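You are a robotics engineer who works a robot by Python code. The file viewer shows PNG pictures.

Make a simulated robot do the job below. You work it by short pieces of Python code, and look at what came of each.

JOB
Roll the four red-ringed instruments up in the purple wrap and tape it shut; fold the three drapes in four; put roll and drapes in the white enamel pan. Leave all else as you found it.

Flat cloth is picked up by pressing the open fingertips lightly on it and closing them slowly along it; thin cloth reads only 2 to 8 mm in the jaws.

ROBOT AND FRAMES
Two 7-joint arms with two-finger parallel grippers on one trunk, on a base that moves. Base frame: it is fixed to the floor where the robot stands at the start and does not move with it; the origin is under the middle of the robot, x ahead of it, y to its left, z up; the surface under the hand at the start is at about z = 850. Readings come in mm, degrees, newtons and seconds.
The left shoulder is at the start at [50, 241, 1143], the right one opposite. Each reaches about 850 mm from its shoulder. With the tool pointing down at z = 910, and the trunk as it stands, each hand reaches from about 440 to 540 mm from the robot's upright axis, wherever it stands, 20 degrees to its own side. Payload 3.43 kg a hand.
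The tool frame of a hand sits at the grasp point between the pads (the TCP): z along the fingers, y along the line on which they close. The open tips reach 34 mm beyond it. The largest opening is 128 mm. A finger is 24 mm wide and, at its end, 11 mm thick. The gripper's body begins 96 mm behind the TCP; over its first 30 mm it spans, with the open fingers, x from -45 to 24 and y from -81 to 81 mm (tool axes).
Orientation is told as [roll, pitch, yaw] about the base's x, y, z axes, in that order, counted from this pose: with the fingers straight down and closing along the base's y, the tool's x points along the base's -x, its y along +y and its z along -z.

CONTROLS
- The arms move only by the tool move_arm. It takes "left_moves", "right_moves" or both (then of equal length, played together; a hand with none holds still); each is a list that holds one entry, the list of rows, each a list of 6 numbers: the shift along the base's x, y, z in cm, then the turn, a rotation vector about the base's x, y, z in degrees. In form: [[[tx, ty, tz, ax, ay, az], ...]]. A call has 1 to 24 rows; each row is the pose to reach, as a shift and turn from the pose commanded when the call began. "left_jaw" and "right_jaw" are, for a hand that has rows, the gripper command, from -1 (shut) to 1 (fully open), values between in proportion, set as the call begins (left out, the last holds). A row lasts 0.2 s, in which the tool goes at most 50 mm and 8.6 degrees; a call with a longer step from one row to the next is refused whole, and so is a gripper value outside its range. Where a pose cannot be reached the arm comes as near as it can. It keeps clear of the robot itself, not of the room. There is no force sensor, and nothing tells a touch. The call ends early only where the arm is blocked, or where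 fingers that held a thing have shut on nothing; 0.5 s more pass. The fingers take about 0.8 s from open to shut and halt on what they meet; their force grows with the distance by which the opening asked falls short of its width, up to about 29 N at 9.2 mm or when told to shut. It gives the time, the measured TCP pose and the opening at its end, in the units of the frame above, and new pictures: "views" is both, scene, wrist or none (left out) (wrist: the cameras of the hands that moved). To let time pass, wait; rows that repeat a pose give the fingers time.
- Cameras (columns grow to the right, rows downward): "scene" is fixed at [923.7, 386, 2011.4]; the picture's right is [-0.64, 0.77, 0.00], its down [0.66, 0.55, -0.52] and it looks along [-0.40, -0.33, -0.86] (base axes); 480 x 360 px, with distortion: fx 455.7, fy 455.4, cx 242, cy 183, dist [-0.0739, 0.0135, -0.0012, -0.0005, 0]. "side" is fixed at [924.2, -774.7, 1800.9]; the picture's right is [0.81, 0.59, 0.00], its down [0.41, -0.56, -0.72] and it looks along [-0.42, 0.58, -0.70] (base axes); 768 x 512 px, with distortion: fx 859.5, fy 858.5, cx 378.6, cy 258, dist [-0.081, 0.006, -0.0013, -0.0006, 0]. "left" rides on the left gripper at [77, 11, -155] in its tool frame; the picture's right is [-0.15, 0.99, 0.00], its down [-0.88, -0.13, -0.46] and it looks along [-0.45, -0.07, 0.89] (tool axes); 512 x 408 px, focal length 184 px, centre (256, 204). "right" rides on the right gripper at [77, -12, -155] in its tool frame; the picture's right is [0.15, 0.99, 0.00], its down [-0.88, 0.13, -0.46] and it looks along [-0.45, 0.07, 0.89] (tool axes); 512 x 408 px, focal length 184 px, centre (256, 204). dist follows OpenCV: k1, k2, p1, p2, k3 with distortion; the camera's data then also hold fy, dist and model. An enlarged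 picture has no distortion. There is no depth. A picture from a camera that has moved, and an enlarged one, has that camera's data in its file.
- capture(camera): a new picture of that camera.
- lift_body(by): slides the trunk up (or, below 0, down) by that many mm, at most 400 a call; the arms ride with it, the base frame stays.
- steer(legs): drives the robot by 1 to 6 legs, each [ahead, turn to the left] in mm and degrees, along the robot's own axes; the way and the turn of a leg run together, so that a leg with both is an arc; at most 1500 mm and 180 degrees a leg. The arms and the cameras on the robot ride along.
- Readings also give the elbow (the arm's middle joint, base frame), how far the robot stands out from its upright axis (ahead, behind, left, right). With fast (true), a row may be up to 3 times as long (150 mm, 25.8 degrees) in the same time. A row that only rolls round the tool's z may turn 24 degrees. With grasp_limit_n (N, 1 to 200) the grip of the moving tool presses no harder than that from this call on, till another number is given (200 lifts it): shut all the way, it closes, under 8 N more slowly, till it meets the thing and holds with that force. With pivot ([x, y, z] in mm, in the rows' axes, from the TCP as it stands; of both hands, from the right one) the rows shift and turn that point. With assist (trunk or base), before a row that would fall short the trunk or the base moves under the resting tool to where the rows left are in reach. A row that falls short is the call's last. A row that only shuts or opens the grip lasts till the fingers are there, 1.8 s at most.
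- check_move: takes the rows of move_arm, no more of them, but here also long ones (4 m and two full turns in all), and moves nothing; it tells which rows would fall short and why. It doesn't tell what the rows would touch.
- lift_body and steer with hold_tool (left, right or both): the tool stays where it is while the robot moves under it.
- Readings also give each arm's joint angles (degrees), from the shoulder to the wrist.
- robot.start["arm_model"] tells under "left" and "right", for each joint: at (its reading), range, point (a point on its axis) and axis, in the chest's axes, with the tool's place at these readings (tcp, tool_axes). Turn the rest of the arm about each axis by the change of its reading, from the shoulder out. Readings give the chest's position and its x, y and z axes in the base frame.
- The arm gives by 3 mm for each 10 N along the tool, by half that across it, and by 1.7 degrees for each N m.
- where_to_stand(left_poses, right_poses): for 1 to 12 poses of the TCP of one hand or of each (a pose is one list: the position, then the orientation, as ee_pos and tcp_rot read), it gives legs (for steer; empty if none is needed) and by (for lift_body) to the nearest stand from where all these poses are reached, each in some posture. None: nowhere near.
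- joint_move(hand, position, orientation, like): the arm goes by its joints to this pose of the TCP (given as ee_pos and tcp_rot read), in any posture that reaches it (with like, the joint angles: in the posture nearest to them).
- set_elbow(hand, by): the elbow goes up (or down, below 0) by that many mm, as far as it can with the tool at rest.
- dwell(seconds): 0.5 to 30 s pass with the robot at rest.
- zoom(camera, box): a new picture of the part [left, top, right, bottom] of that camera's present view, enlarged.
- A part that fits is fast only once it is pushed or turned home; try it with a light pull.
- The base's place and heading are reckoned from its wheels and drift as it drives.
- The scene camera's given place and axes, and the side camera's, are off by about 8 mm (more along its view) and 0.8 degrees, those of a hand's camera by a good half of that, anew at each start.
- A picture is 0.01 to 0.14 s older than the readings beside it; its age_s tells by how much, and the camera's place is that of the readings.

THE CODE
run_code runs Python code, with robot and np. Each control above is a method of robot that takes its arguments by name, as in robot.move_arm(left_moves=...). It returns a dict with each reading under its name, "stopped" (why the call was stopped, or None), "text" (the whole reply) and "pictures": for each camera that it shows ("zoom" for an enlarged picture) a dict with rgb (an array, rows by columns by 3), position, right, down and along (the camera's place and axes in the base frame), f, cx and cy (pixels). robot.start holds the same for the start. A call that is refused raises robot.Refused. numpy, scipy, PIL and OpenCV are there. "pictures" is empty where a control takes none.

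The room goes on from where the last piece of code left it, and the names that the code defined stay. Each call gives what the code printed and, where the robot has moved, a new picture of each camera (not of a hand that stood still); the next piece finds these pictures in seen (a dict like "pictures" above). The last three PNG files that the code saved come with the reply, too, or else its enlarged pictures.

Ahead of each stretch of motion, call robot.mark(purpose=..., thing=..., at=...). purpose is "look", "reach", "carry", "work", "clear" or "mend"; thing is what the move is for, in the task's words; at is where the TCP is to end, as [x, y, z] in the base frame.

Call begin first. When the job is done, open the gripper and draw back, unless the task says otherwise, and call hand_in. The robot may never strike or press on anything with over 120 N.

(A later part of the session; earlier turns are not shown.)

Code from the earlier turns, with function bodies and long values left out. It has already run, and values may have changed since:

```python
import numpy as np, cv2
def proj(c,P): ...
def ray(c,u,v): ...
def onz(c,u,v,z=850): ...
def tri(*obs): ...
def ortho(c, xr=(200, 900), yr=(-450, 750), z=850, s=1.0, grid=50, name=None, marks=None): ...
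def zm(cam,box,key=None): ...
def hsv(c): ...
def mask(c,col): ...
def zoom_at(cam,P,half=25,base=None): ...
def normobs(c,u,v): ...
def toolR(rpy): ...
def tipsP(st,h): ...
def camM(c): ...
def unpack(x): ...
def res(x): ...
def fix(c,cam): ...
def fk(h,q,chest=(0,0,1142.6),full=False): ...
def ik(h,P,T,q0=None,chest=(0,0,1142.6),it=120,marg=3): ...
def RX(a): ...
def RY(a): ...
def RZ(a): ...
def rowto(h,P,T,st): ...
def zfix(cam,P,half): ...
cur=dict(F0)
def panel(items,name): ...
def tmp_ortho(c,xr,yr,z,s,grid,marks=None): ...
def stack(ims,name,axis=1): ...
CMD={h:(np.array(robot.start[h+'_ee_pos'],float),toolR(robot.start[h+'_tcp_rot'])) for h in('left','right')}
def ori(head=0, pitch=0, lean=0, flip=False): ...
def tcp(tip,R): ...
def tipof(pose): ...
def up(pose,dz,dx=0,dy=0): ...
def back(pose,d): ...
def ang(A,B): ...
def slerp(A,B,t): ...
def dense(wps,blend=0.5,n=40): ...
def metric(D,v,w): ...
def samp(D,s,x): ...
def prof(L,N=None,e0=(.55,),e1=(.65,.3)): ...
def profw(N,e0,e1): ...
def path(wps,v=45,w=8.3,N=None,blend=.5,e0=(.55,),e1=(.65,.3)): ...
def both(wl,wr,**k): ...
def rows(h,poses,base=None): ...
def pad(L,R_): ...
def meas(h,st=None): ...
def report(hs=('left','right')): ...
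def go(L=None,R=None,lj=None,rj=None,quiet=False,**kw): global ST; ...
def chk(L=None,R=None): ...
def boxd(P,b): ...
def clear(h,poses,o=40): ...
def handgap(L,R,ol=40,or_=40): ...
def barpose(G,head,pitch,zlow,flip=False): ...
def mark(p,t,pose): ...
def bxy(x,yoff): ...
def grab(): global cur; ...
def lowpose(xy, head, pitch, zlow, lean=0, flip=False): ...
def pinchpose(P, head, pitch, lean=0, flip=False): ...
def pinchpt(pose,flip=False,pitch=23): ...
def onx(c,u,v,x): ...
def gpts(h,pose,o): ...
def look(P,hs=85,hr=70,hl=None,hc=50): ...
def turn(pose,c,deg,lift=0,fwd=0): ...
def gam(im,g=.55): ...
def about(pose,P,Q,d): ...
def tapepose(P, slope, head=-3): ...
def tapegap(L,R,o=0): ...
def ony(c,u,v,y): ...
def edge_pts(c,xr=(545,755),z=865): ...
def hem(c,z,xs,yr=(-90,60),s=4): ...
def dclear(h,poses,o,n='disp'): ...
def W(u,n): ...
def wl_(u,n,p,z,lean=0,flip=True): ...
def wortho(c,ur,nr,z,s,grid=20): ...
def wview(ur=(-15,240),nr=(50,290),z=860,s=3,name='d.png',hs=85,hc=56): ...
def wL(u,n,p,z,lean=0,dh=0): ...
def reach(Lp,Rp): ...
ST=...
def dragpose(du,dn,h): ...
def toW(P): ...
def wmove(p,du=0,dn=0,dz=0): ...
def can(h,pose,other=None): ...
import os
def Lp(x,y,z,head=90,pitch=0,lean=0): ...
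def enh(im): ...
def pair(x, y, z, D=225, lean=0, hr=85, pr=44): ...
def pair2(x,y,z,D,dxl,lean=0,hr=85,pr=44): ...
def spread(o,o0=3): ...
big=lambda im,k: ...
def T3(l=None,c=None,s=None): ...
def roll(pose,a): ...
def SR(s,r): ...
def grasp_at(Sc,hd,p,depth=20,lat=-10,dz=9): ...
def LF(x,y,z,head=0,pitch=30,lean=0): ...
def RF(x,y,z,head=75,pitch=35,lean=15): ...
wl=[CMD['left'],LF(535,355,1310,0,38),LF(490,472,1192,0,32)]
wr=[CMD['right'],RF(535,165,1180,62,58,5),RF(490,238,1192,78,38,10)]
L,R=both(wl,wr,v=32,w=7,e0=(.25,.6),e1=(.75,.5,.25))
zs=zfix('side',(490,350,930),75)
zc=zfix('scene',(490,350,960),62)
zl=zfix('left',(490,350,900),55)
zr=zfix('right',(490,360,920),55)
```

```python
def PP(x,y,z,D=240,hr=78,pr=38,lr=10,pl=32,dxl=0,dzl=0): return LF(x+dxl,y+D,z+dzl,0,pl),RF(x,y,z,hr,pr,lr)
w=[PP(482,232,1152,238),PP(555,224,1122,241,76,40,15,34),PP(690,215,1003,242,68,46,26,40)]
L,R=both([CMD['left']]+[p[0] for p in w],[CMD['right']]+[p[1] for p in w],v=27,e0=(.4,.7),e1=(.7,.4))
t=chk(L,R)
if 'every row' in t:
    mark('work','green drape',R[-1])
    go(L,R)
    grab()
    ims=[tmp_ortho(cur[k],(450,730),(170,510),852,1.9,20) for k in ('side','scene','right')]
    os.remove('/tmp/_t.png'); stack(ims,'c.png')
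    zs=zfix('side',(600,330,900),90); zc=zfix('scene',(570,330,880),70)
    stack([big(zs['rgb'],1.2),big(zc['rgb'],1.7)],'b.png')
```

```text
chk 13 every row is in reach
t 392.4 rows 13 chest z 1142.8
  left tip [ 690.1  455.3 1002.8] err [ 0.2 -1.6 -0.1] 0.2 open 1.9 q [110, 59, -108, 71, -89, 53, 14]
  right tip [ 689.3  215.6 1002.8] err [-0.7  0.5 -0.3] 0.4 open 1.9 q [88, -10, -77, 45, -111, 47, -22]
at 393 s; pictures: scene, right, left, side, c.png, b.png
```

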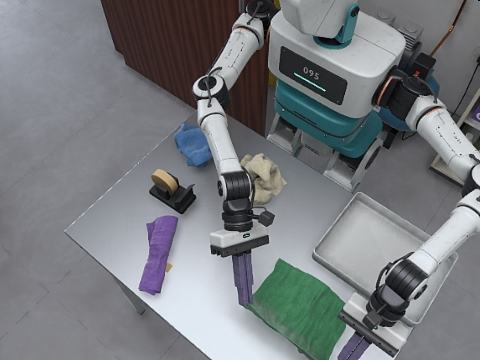

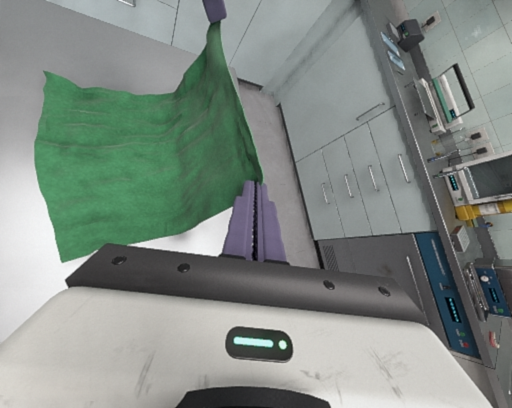

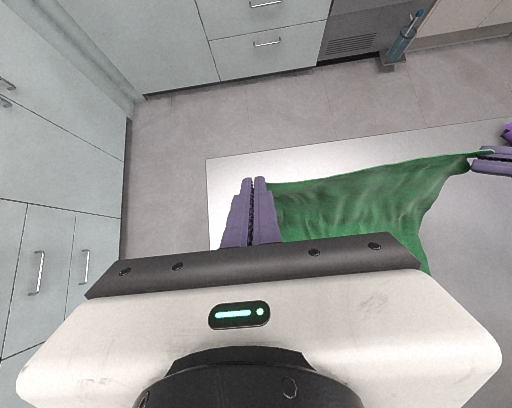

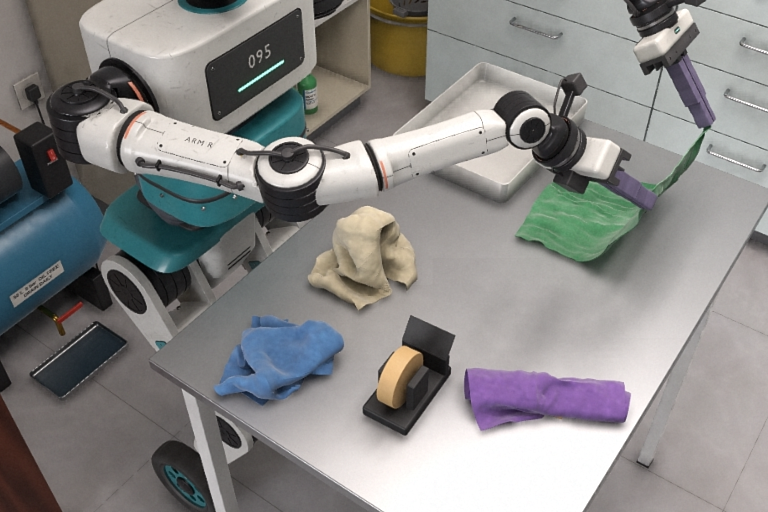

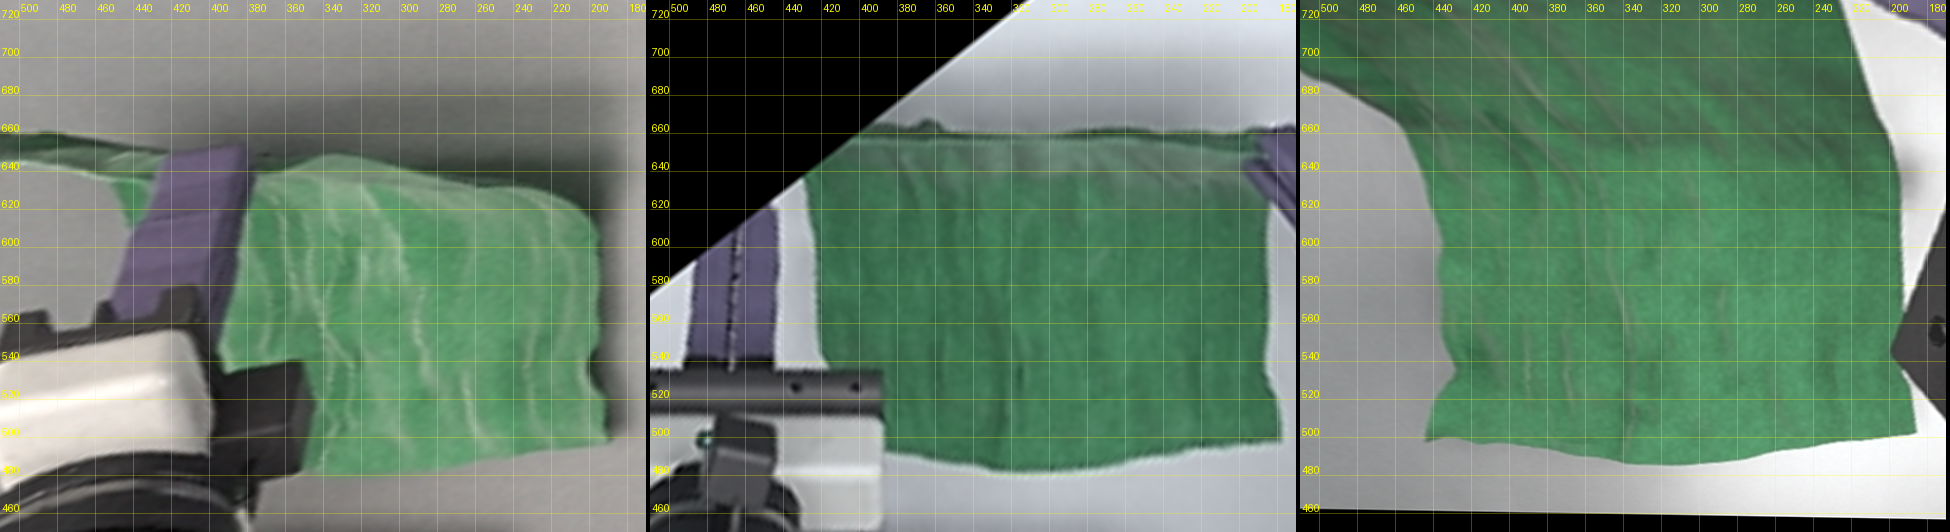

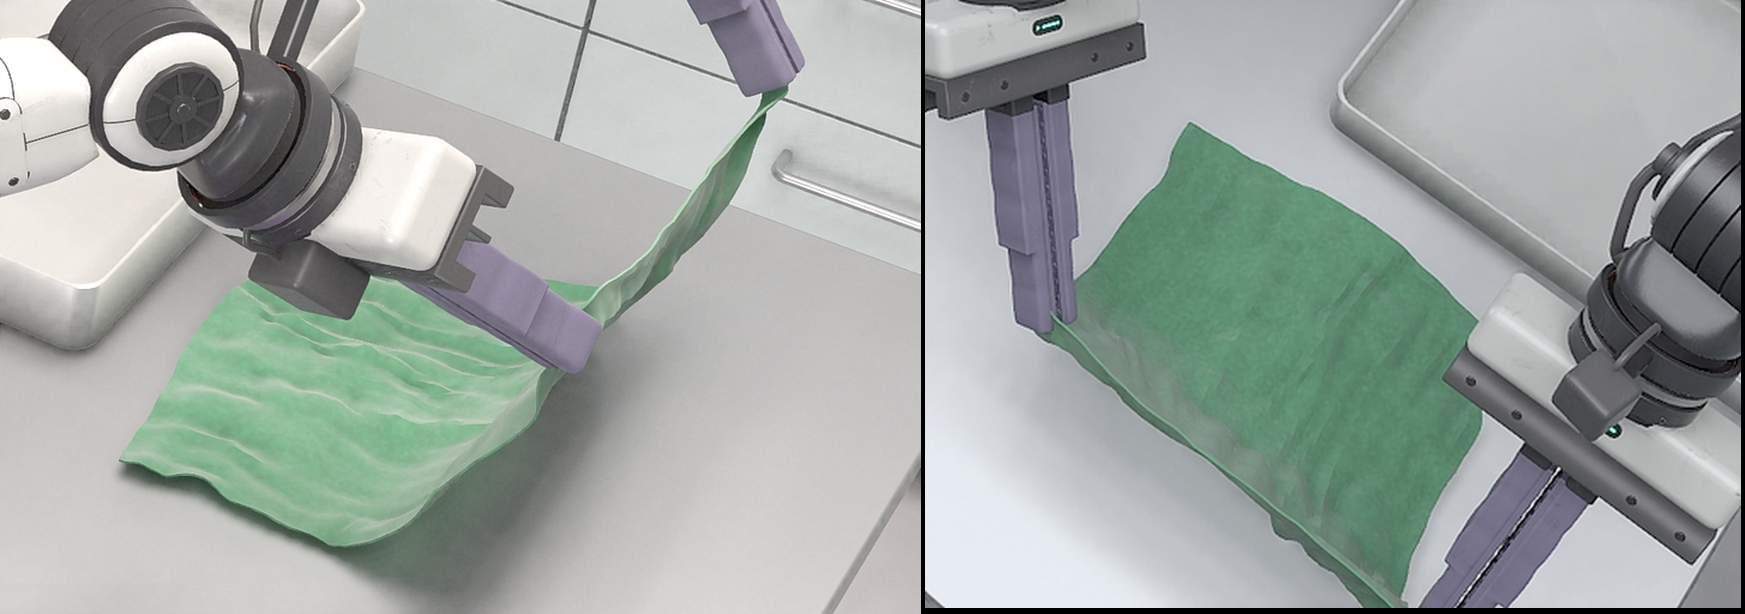

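```python
def Rv(P,hd,p,l,off=(-7,0,19)):
    Rm=ori(hd,p,l,True); return (np.array(P,float)-Rm@np.array(off),Rm)
def Lv(P,hd,p,l=0,off=(-8,0,31)):
    Rm=ori(hd,p,l,True); return (np.array(P,float)-Rm@np.array(off),Rm)
cr=CMD['right'][0]+CMD['right'][1]@np.array((-7,0,19)); cl=CMD['left'][0]+CMD['left'][1]@np.array((-8,0,31)); print(cr,cl,np.linalg.norm(cr-cl))
w=[((640,200,1004),(638,448,998),70,44,24,38),((570,193,962),(568,441,955),74,40,22,35),((517,188,902),(514,437,893),78,36,20,32),((502,187,868),(500,436,859),80,34,20,30)]
wl=[CMD['left']]+[Lv(b,0,pl) for a,b,hd,p,l,pl in w]; wr=[CMD['right']]+[Rv(a,hd,p,l) for a,b,hd,p,l,pl in w]
L,R=both(wl,wr,v=24,e0=(.4,.7),e1=(.7,.45,.25))
t=chk(L,R); clear('left',L,26); clear('right',R,26)
```

```text
[ 681.94786099  201.37128853 1007.83955381] [ 681.94328163  457.         1000.15583245] 255.74416459332417
chk 13 every row is in reach
left clear {'fing-table': (4.1, 12), 'fing-pan': (24.8, 12)}
right clear {'fing-table': (-4.8, 12)}
at 393 s; pictures: scene, side
```

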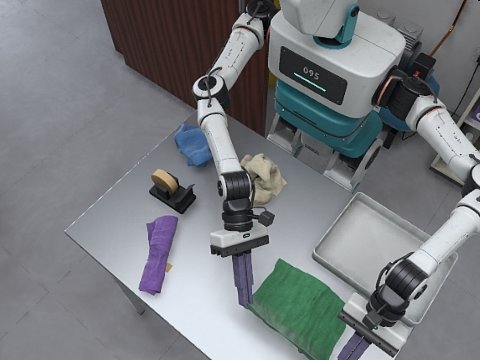

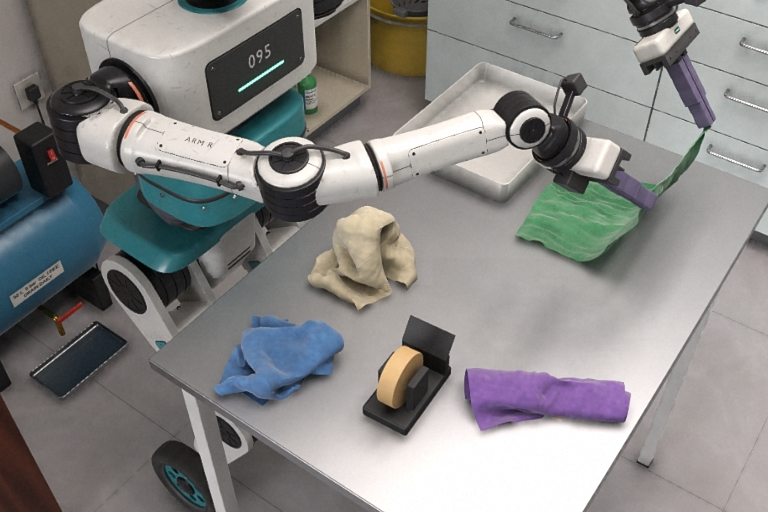

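```python
w=[((640,198,1004),(638,449,998),70,44,24,38),((570,191,962),(568,442,955),74,40,21,35),((517,187,904),(514,438,893),78,36,17,32),((502,186,872),(500,437,859),80,34,14,30)]
wl=[CMD['left']]+[Lv(b,0,pl) for a,b,hd,p,l,pl in w]; wr=[CMD['right']]+[Rv(a,hd,p,l) for a,b,hd,p,l,pl in w]
L,R=both(wl,wr,v=24,e0=(.4,.7),e1=(.7,.45,.25))
t=chk(L,R); clear('left',L,18); clear('right',R,18)
if 'every row' in t:
    mark('work','green drape',R[-1])
    go(L,R)
    grab()
    ims=[tmp_ortho(cur[k],(450,730),(150,490),853,1.9,20) for k in ('side','scene','right')]
    os.remove('/tmp/_t.png'); stack(ims,'c.png')
    zs=zfix('side',(570,310,870),75); zl=zfix('left',(520,420,860),80)
    stack([big(zs['rgb'],1.2),big(zl['rgb'],1.5)],'b.png')
```

```text
chk 13 every row is in reach
left clear {'fing-table': (4.1, 12), 'fing-pan': (24.8, 12)}
right clear {'fing-table': (2.1, 12)}
t 395.5 rows 13 chest z 1142.8
  left tip [508.8 436.6 862. ] err [ 0.2 -0.4  1.6] 0.3 open 1.9 q [103, 85, -113, 111, -108, 54, 32]
  right tip [506.6 199.3 864.3] err [-0.1 -0.4  0.4] 0.4 open 1.9 q [78, 2, -87, 82, -116, 57, 0]
at 396 s; pictures: scene, right, left, side, c.png, b.png
```

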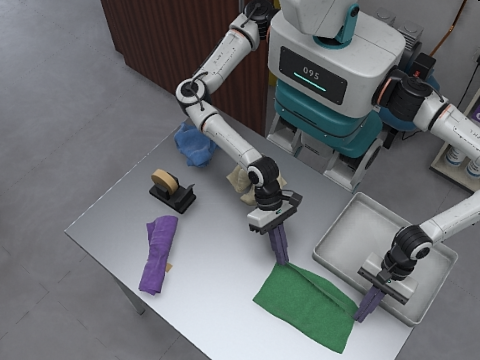

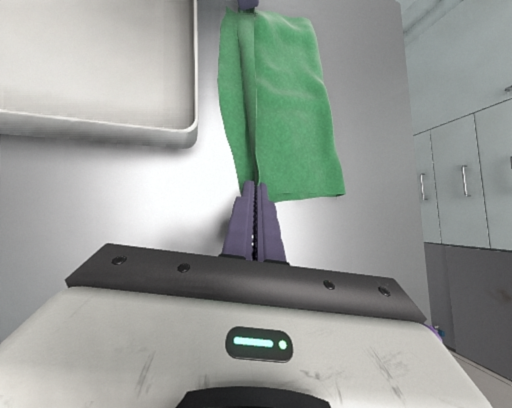

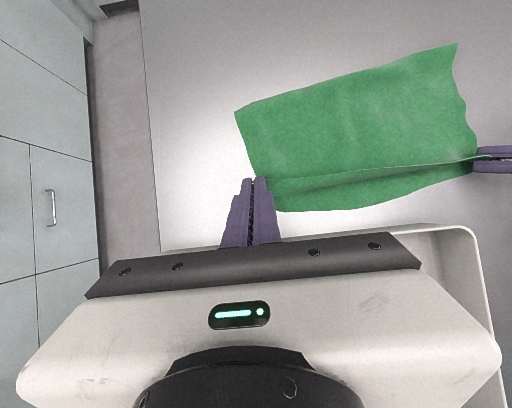

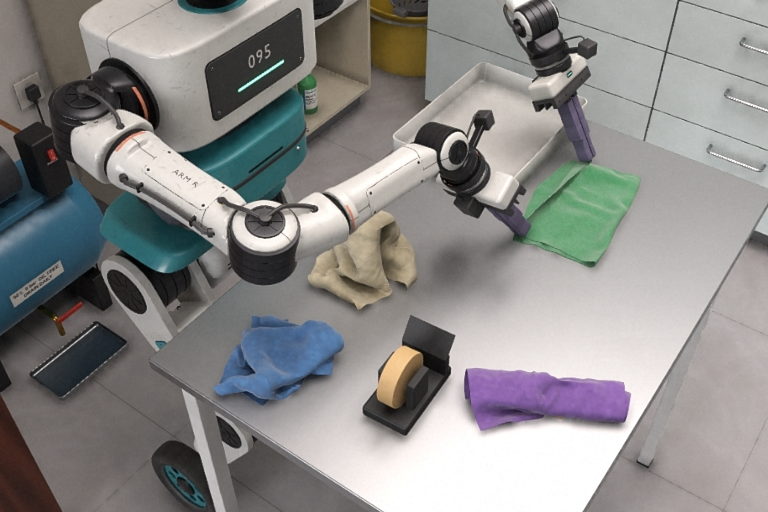

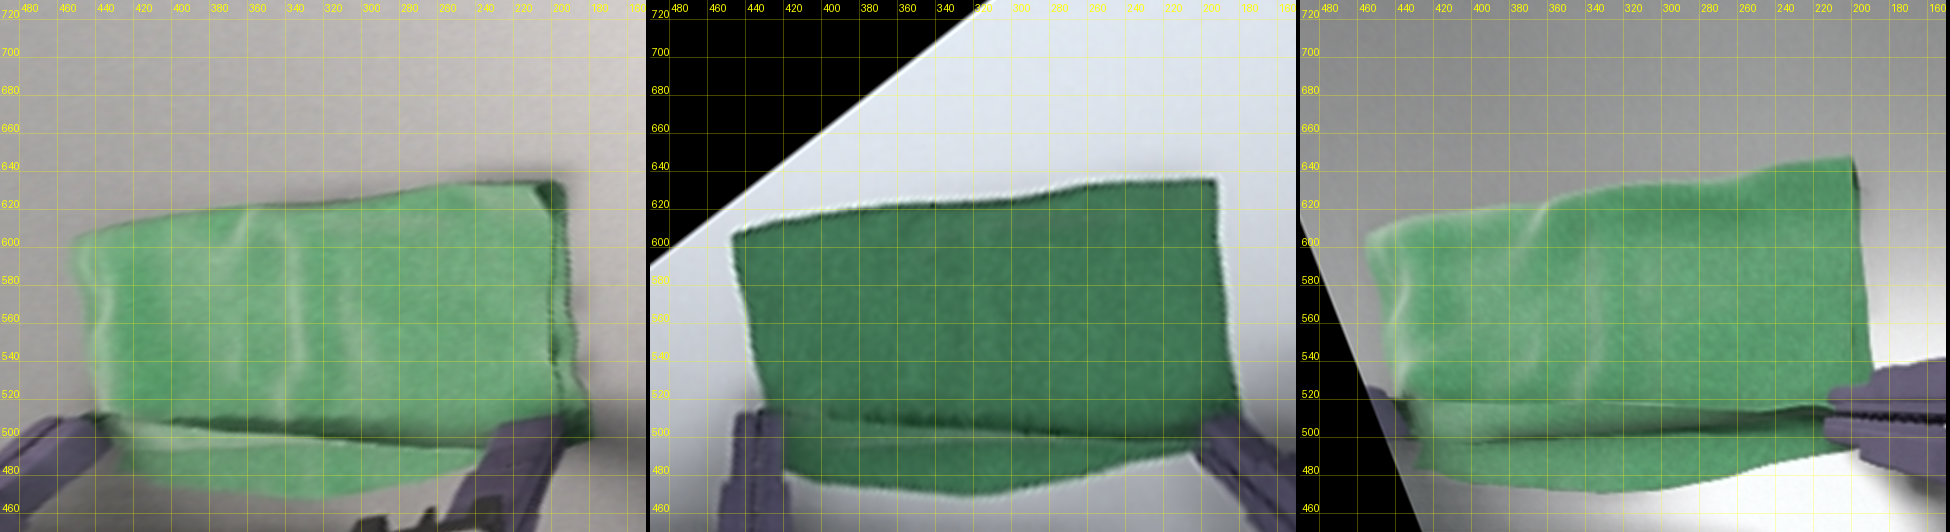

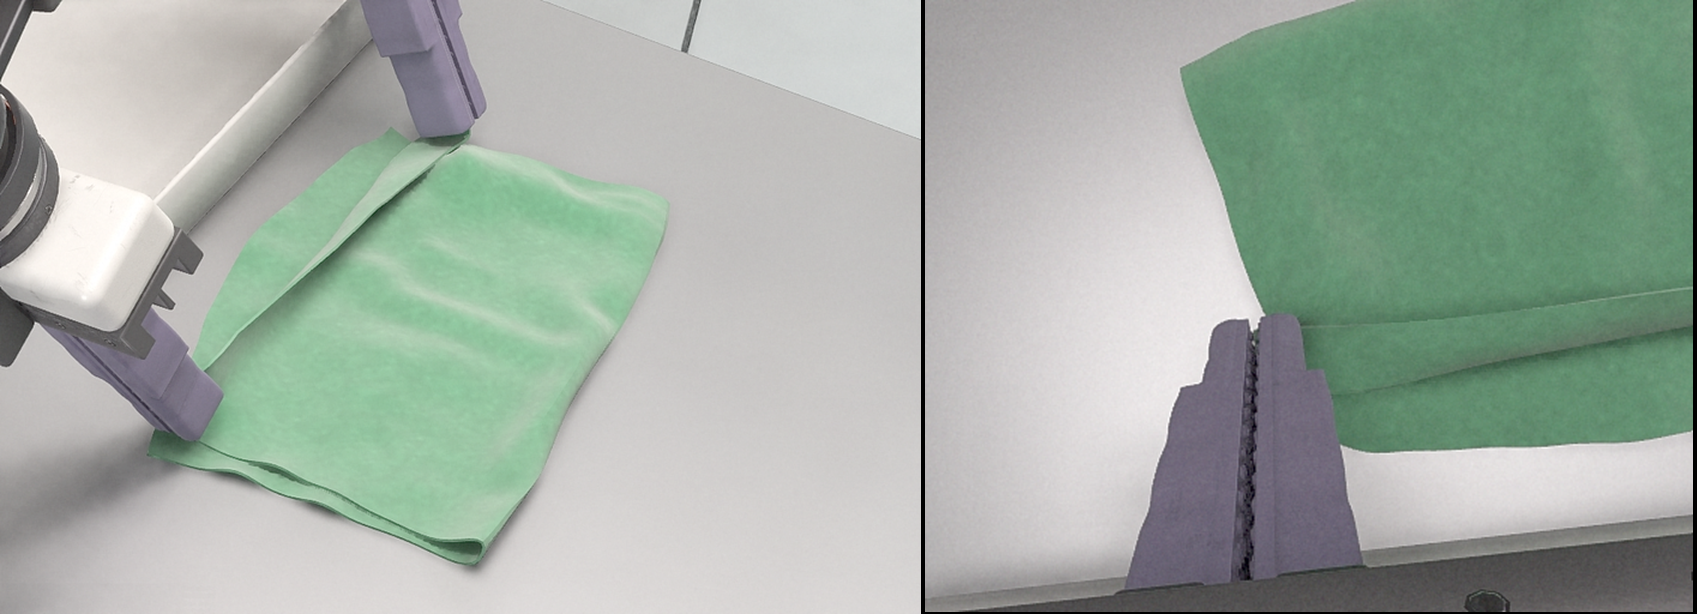

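```python
mark('clear','green drape',up(CMD['right'],30,-20))
go([up(CMD['left'],2,-2),up(CMD['left'],4,-8)],[up(CMD['right'],2,-1),up(CMD['right'],4,-6)],lj=18,rj=16)
GE=lowpose((566,218),6,25,851.2,flip=True)
hR=tcp((440,-75,985),ori(10,8,0,True))
wl=[CMD['left'],up(CMD['left'],30,-18),LF(530,330,930,4,28),up(GE,32)]
wr=[CMD['right'],up(CMD['right'],35,-18,-15),RF(470,60,990,45,25,5),hR]
L,R=both(wl,wr,v=42,e0=(.3,.7))
t=chk(L,R); clear('left',L,56); clear('right',R,40); handgap(L,R,56,40)
if 'every row' in t:
    mark('reach','green drape',GE)
    go(L,R,lj=56,rj=36)
    grab()
    ims=[tmp_ortho(cur[k],(450,730),(150,490),853,1.9,20) for k in ('side','scene','left')]
    os.remove('/tmp/_t.png'); stack(ims,'c.png')
    zs=zfix('side',(560,310,860),75); zl=zfix('left',(560,260,860),110)
    stack([big(zs['rgb'],1.2),big(zl['rgb'],1.5)],'b.png')
```

```text
t 396.6 rows 2 chest z 1142.8
  left tip [500.8 437.5 864.3] err [ 0.5  0.7 -0. ] 0.4 open 17.8 q [104, 86, -112, 112, -108, 55, 32]
  right tip [500.4 199.  868.5] err [-0.1 -0.5  0.8] 0.2 open 15.9 q [78, 2, -87, 84, -116, 58, 1]
chk 13 every row is in reach
left clear {'fing-table': (14.6, 0), 'fing-pan': (19.8, 0)}
right clear {'fing-table': (13.3, 0)}
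handgap (np.float64(150.3), 8, 'body', 'body')
t 399.7 rows 13 chest z 1142.8
  left tip [575.1 218.8 888.4] err [ 0.1 -0.1  0.1] 0.2 open 55.9 q [105, 43, -111, 102, -106, 67, 70]
  right tip [440.2 -75.7 985.4] err [ 0.1 -0.7  0.4] 0.3 open 35.9 q [97, 27, -78, 105, -87, 100, 68]
at 400 s; pictures: scene, right, left, side, c.png, b.png
```

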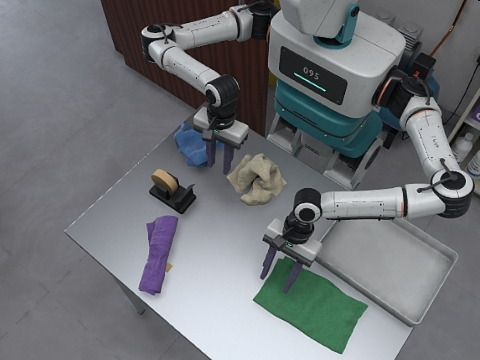

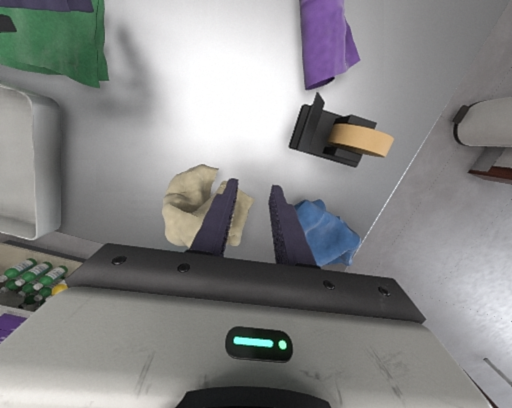

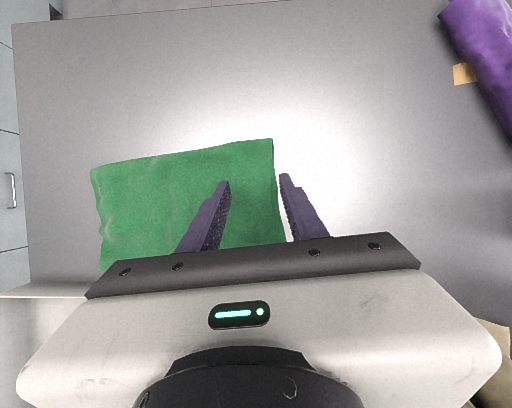

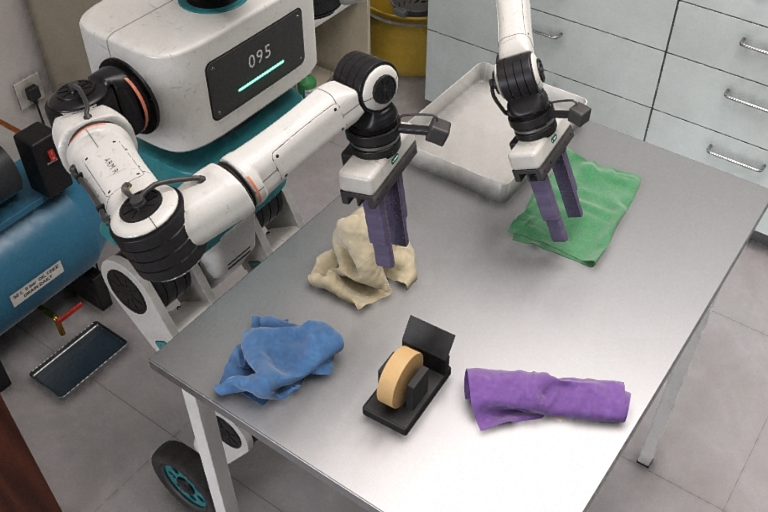

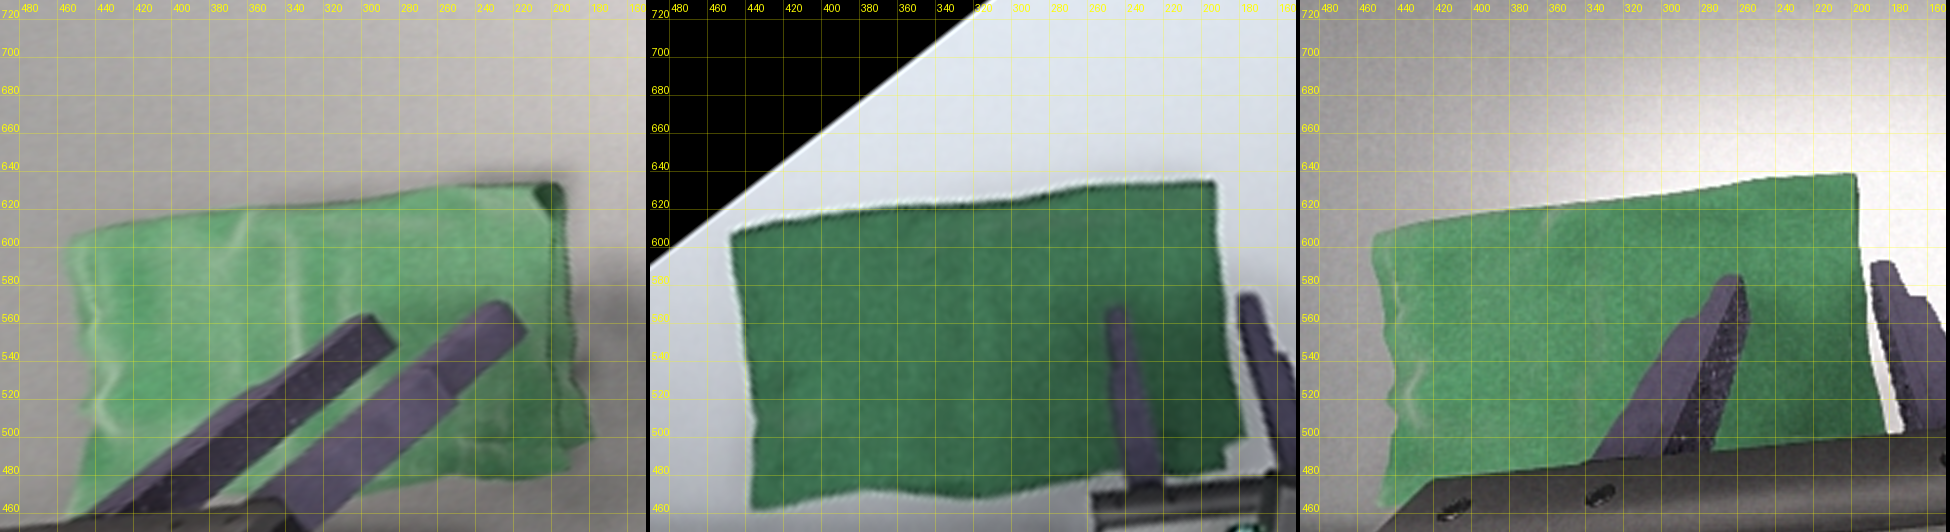

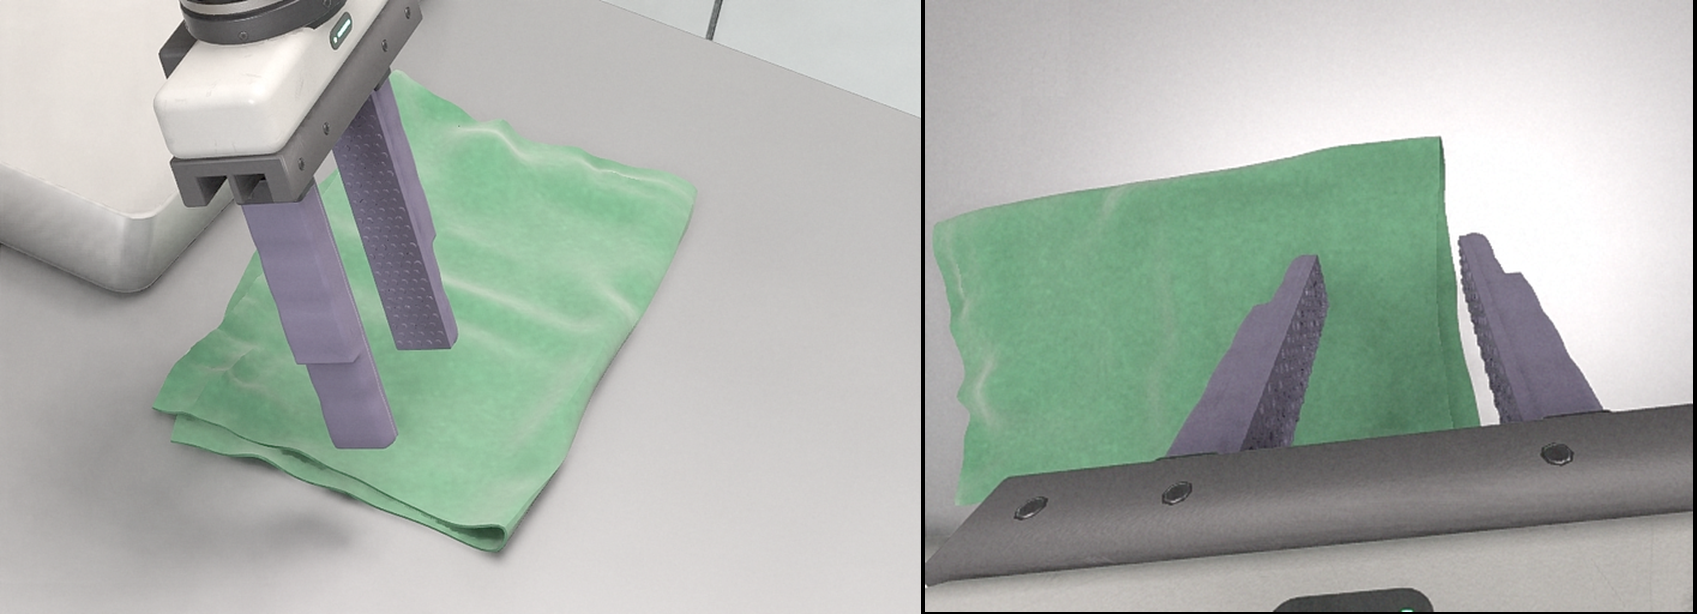

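```python
GE=lowpose((555,230),6,25,851.0,flip=True)
mark('work','green drape',GE)
go(path([CMD['left'],GE],v=13))
go([GE],lj=0,grasp_limit_n=7.5)
grab()
zs=zfix('side',(560,280,860),65); zl=zfix('left',(560,260,860),100)
stack([big(zs['rgb'],1.2),big(zl['rgb'],1.5)],'b.png')
```

```text
t 401.1 rows 5 chest z 1142.9
  left tip [564.  230.7 857.3] err [-0.1 -0.1  1.2] 0.3 open 55.9 q [102, 46, -113, 105, -110, 64, 72]
t 405.0 rows 1 chest z 1142.8
  left tip [563.7 230.9 857.4] err [-0.4 -0.   1.3] 0.2 open 2.6 q [102, 46, -112, 105, -111, 64, 72]
at 405 s; pictures: scene, left, side, b.png
```

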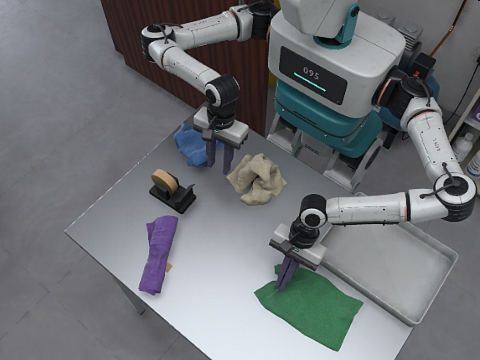

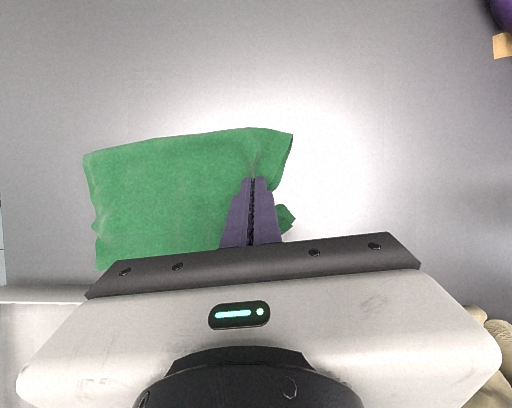

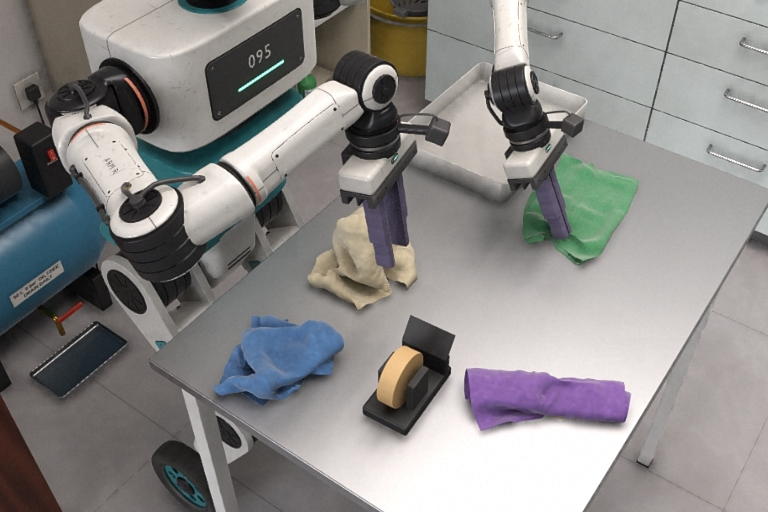

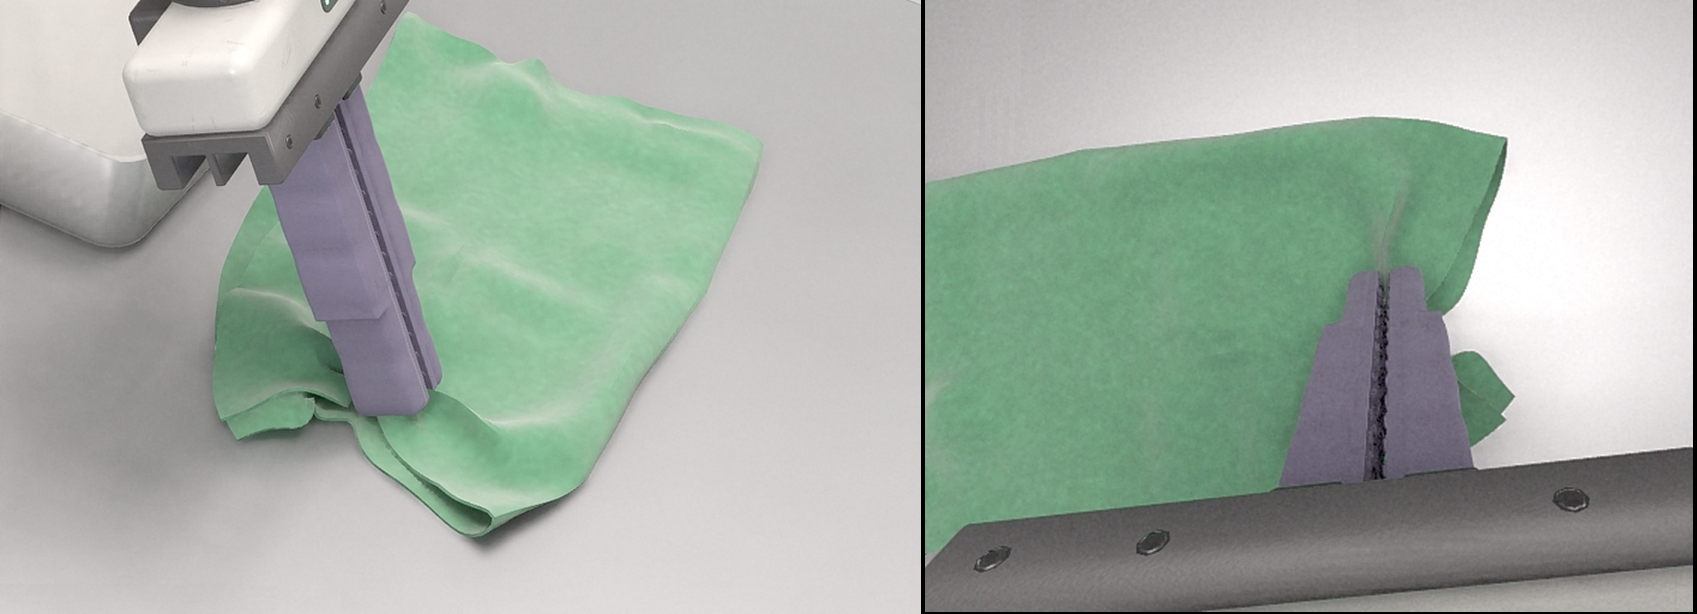

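```python
go(path([GE,up(GE,34,-1,8)],v=12,e0=(.3,.7)),lj=0,grasp_limit_n=12)
grab()
zs=zfix('side',(560,230,870),42); zr=zfix('right',(560,215,870),45)
stack([big(zs['rgb'],1.2),big(zr['rgb'],1.5)],'b.png')
```

```text
t 406.3 rows 5 chest z 1144.7
  left tip [562.9 239.  889.9] err [-0.2  0.2 -0.2] 0.3 open 3.0 q [105, 48, -112, 106, -107, 67, 69]
at 407 s; pictures: scene, left, side, b.png
```

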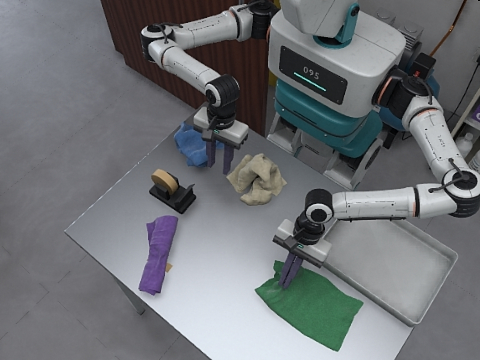

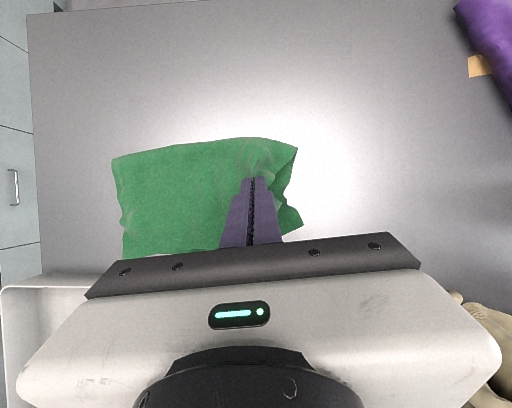

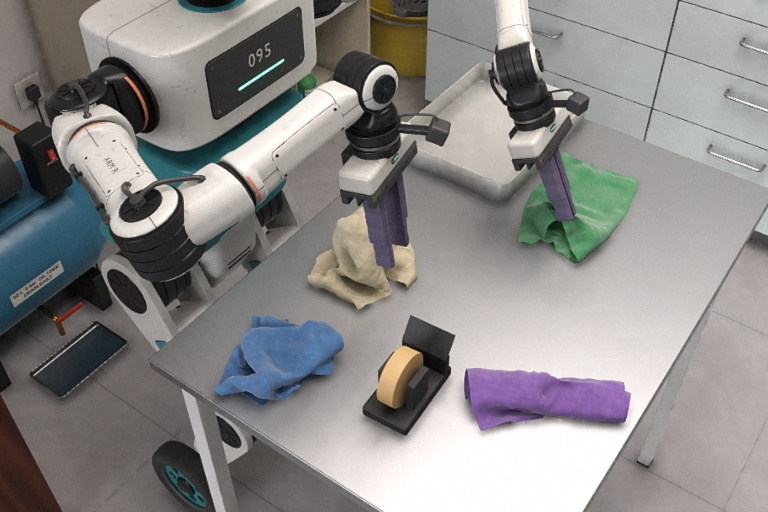

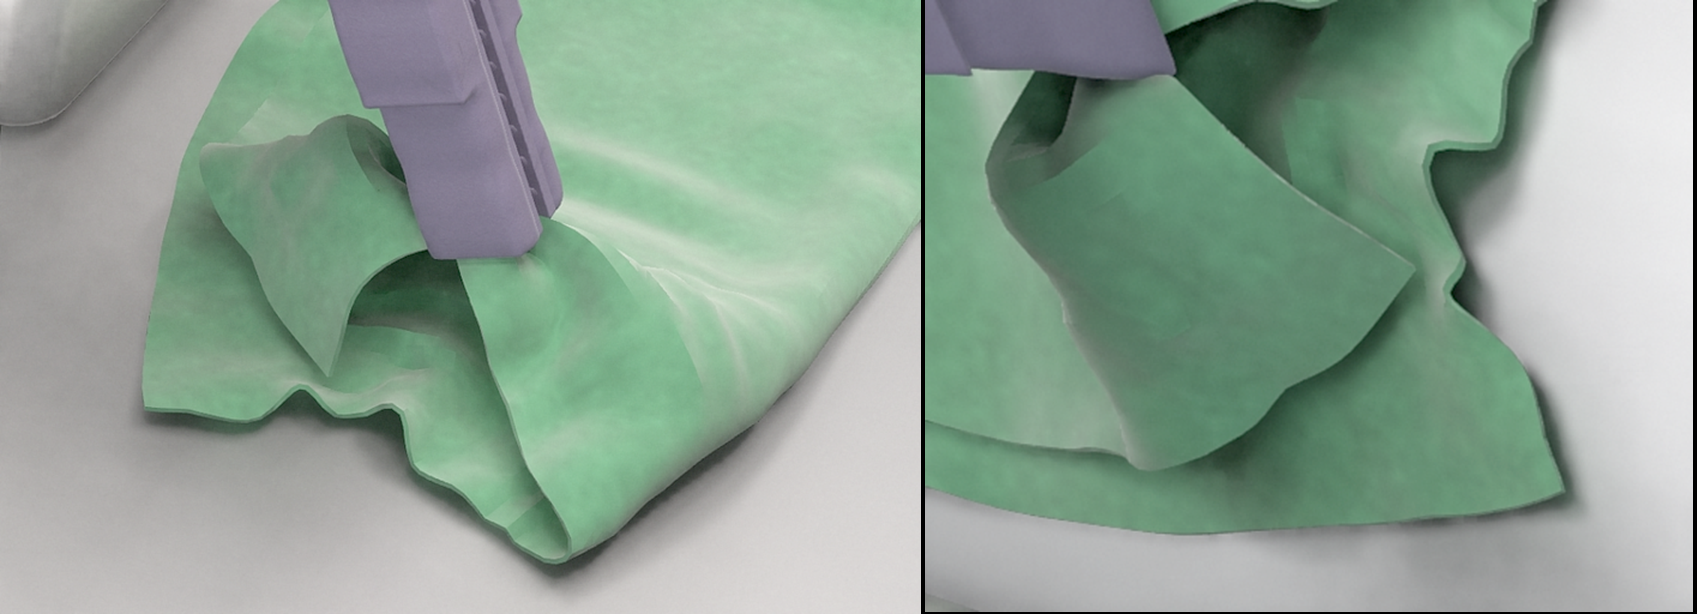

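```python
mark('mend','green drape',GE)
G1=up(GE,0.7,0,-3)
go(path([CMD['left'],G1],v=13))
go([up(G1,0,0.5,-4)],lj=30,grasp_limit_n=20); go([up(G1,0,1,-8)],lj=58)
GE2=LF(560,222,851,6,2,0)
go(path([CMD['left'],up(CMD['left'],14),up(GE2,20)],v=20))
grab()
zs=zfix('side',(560,230,860),42); zr=zfix('right',(560,215,860),45)
stack([big(zs['rgb'],1.2),big(zr['rgb'],1.5)],'b.png')
ims=[tmp_ortho(cur[k],(460,660),(150,480),852.5,2,20) for k in ('side','scene','left')]
os.remove('/tmp/_t.png'); stack(ims,'c.png')
```

```text
t 407.9 rows 5 chest z 1144.7
  left tip [564.3 228.1 857.5] err [0.1 0.2 0.6] 0.3 open 3.0 q [101, 46, -112, 105, -111, 64, 73]
t 408.6 rows 1 chest z 1144.6
  left tip [564.6 224.4 857.1] err [-0.1  0.5  0.2] 0.4 open 30.0 q [101, 45, -112, 105, -111, 65, 73]
t 409.5 rows 1 chest z 1144.6
  left tip [565.3 219.9 857.2] err [ 0.4 -0.   0.4] 0.1 open 57.7 q [101, 44, -112, 104, -110, 65, 73]
t 410.9 rows 5 chest z 1142.2
  left tip [560.2 221.5 870.8] err [ 0.4 -0.4 -0.2] 0.4 open 57.7 q [101, 34, -108, 77, -80, 79, 47]
at 411 s; pictures: scene, left, side, b.png, c.png
```

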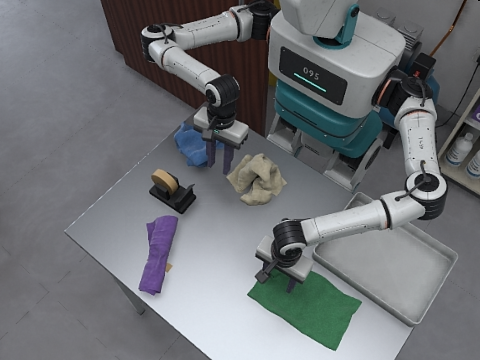

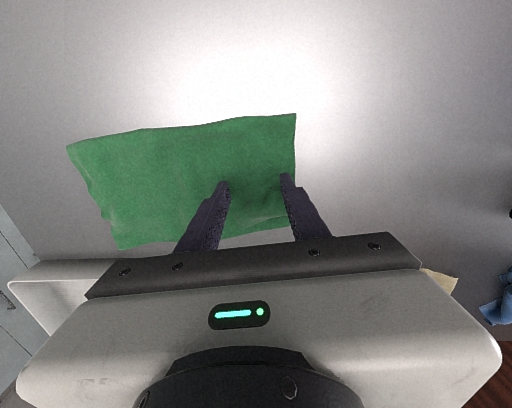

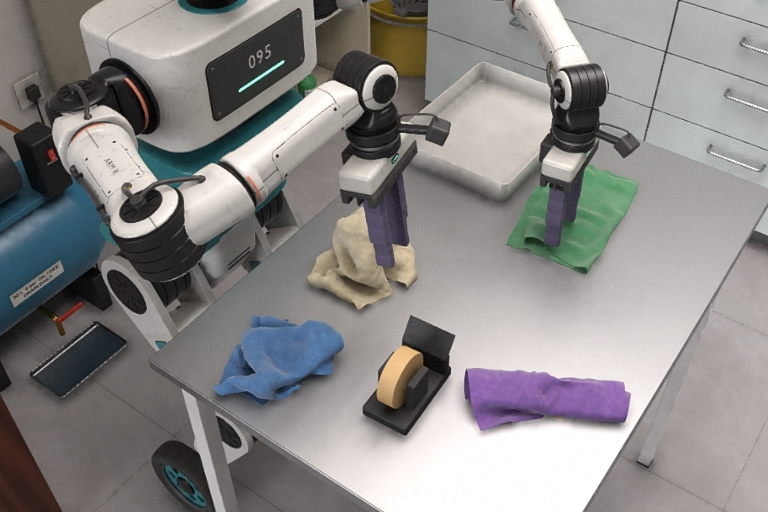

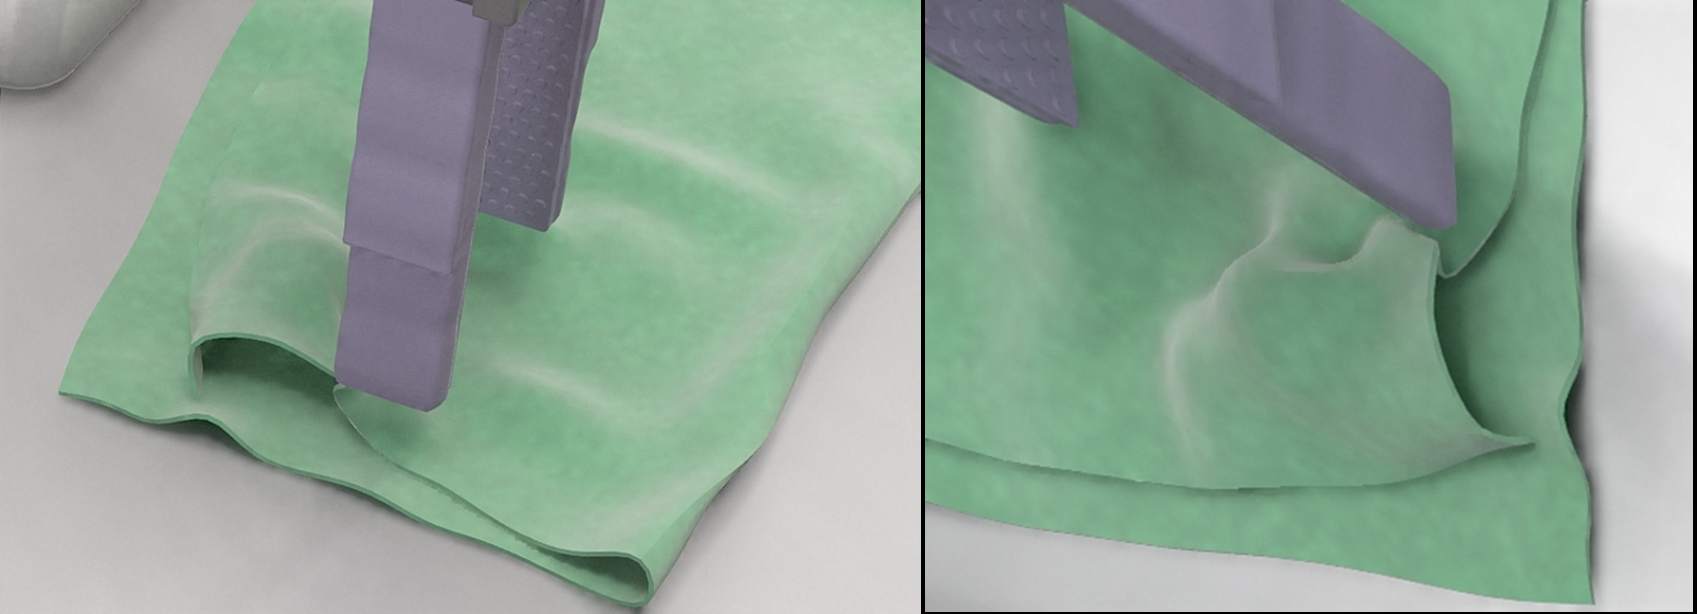

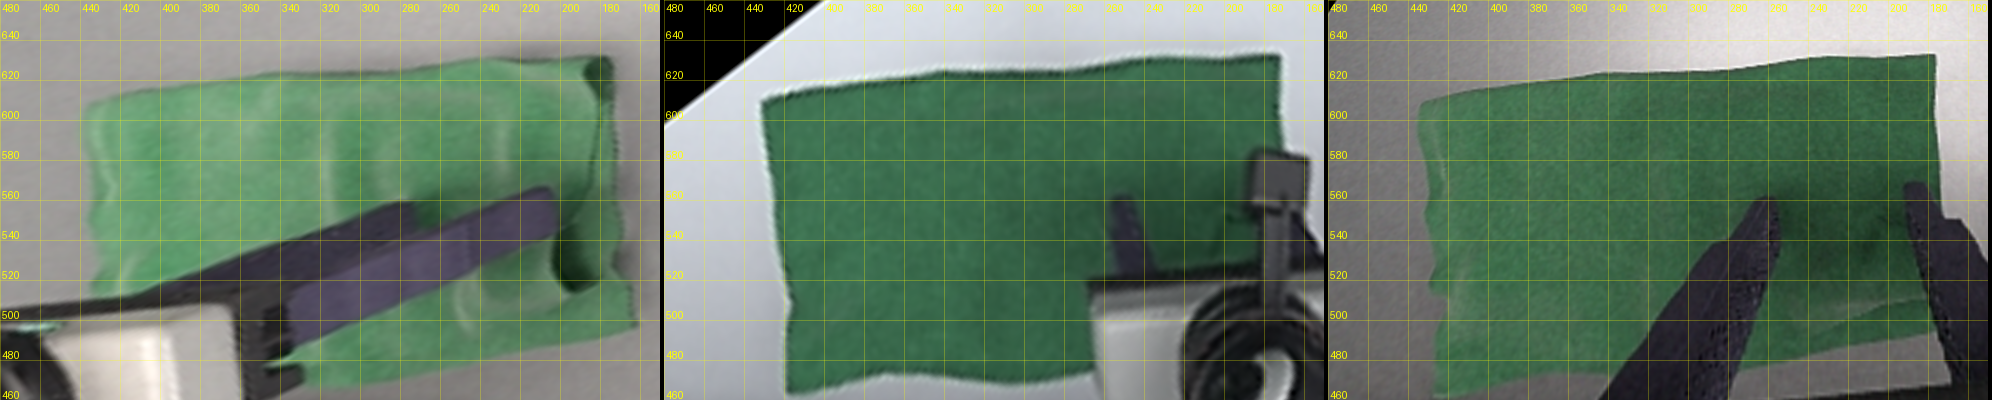

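```python
GE2=LF(568,203,849.7,5,0,-1.5)
mark('work','green drape',GE2)
go(path([CMD['left'],up(GE2,14),GE2],v=14),lj=72)
ay=np.array([-np.sin(np.radians(5)),np.cos(np.radians(5)),0.02])
Lc=[(GE2[0]+ay*30*t,GE2[1]) for t in np.linspace(0.03,1,20)]
go(Lc,lj=0,grasp_limit_n=7.5)
grab()
zs=zfix('side',(560,230,860),42); zr=zfix('right',(560,215,860),45)
stack([big(zs['rgb'],1.2),big(zr['rgb'],1.5)],'b.png')
```

```text
t 412.0 rows 5 chest z 1142.3
  left tip [568.  203.2 851.2] err [0.  0.2 1.5] 0.0 open 71.8 q [98, 28, -108, 71, -79, 80, 45]
t 420.9 rows 20 chest z 1142.2
  left tip [565.7 232.  851.7] err [ 0.2 -1.   1.4] 0.3 open 11.5 q [98, 32, -108, 72, -80, 80, 43]
at 421 s; pictures: scene, left, side, b.png
```

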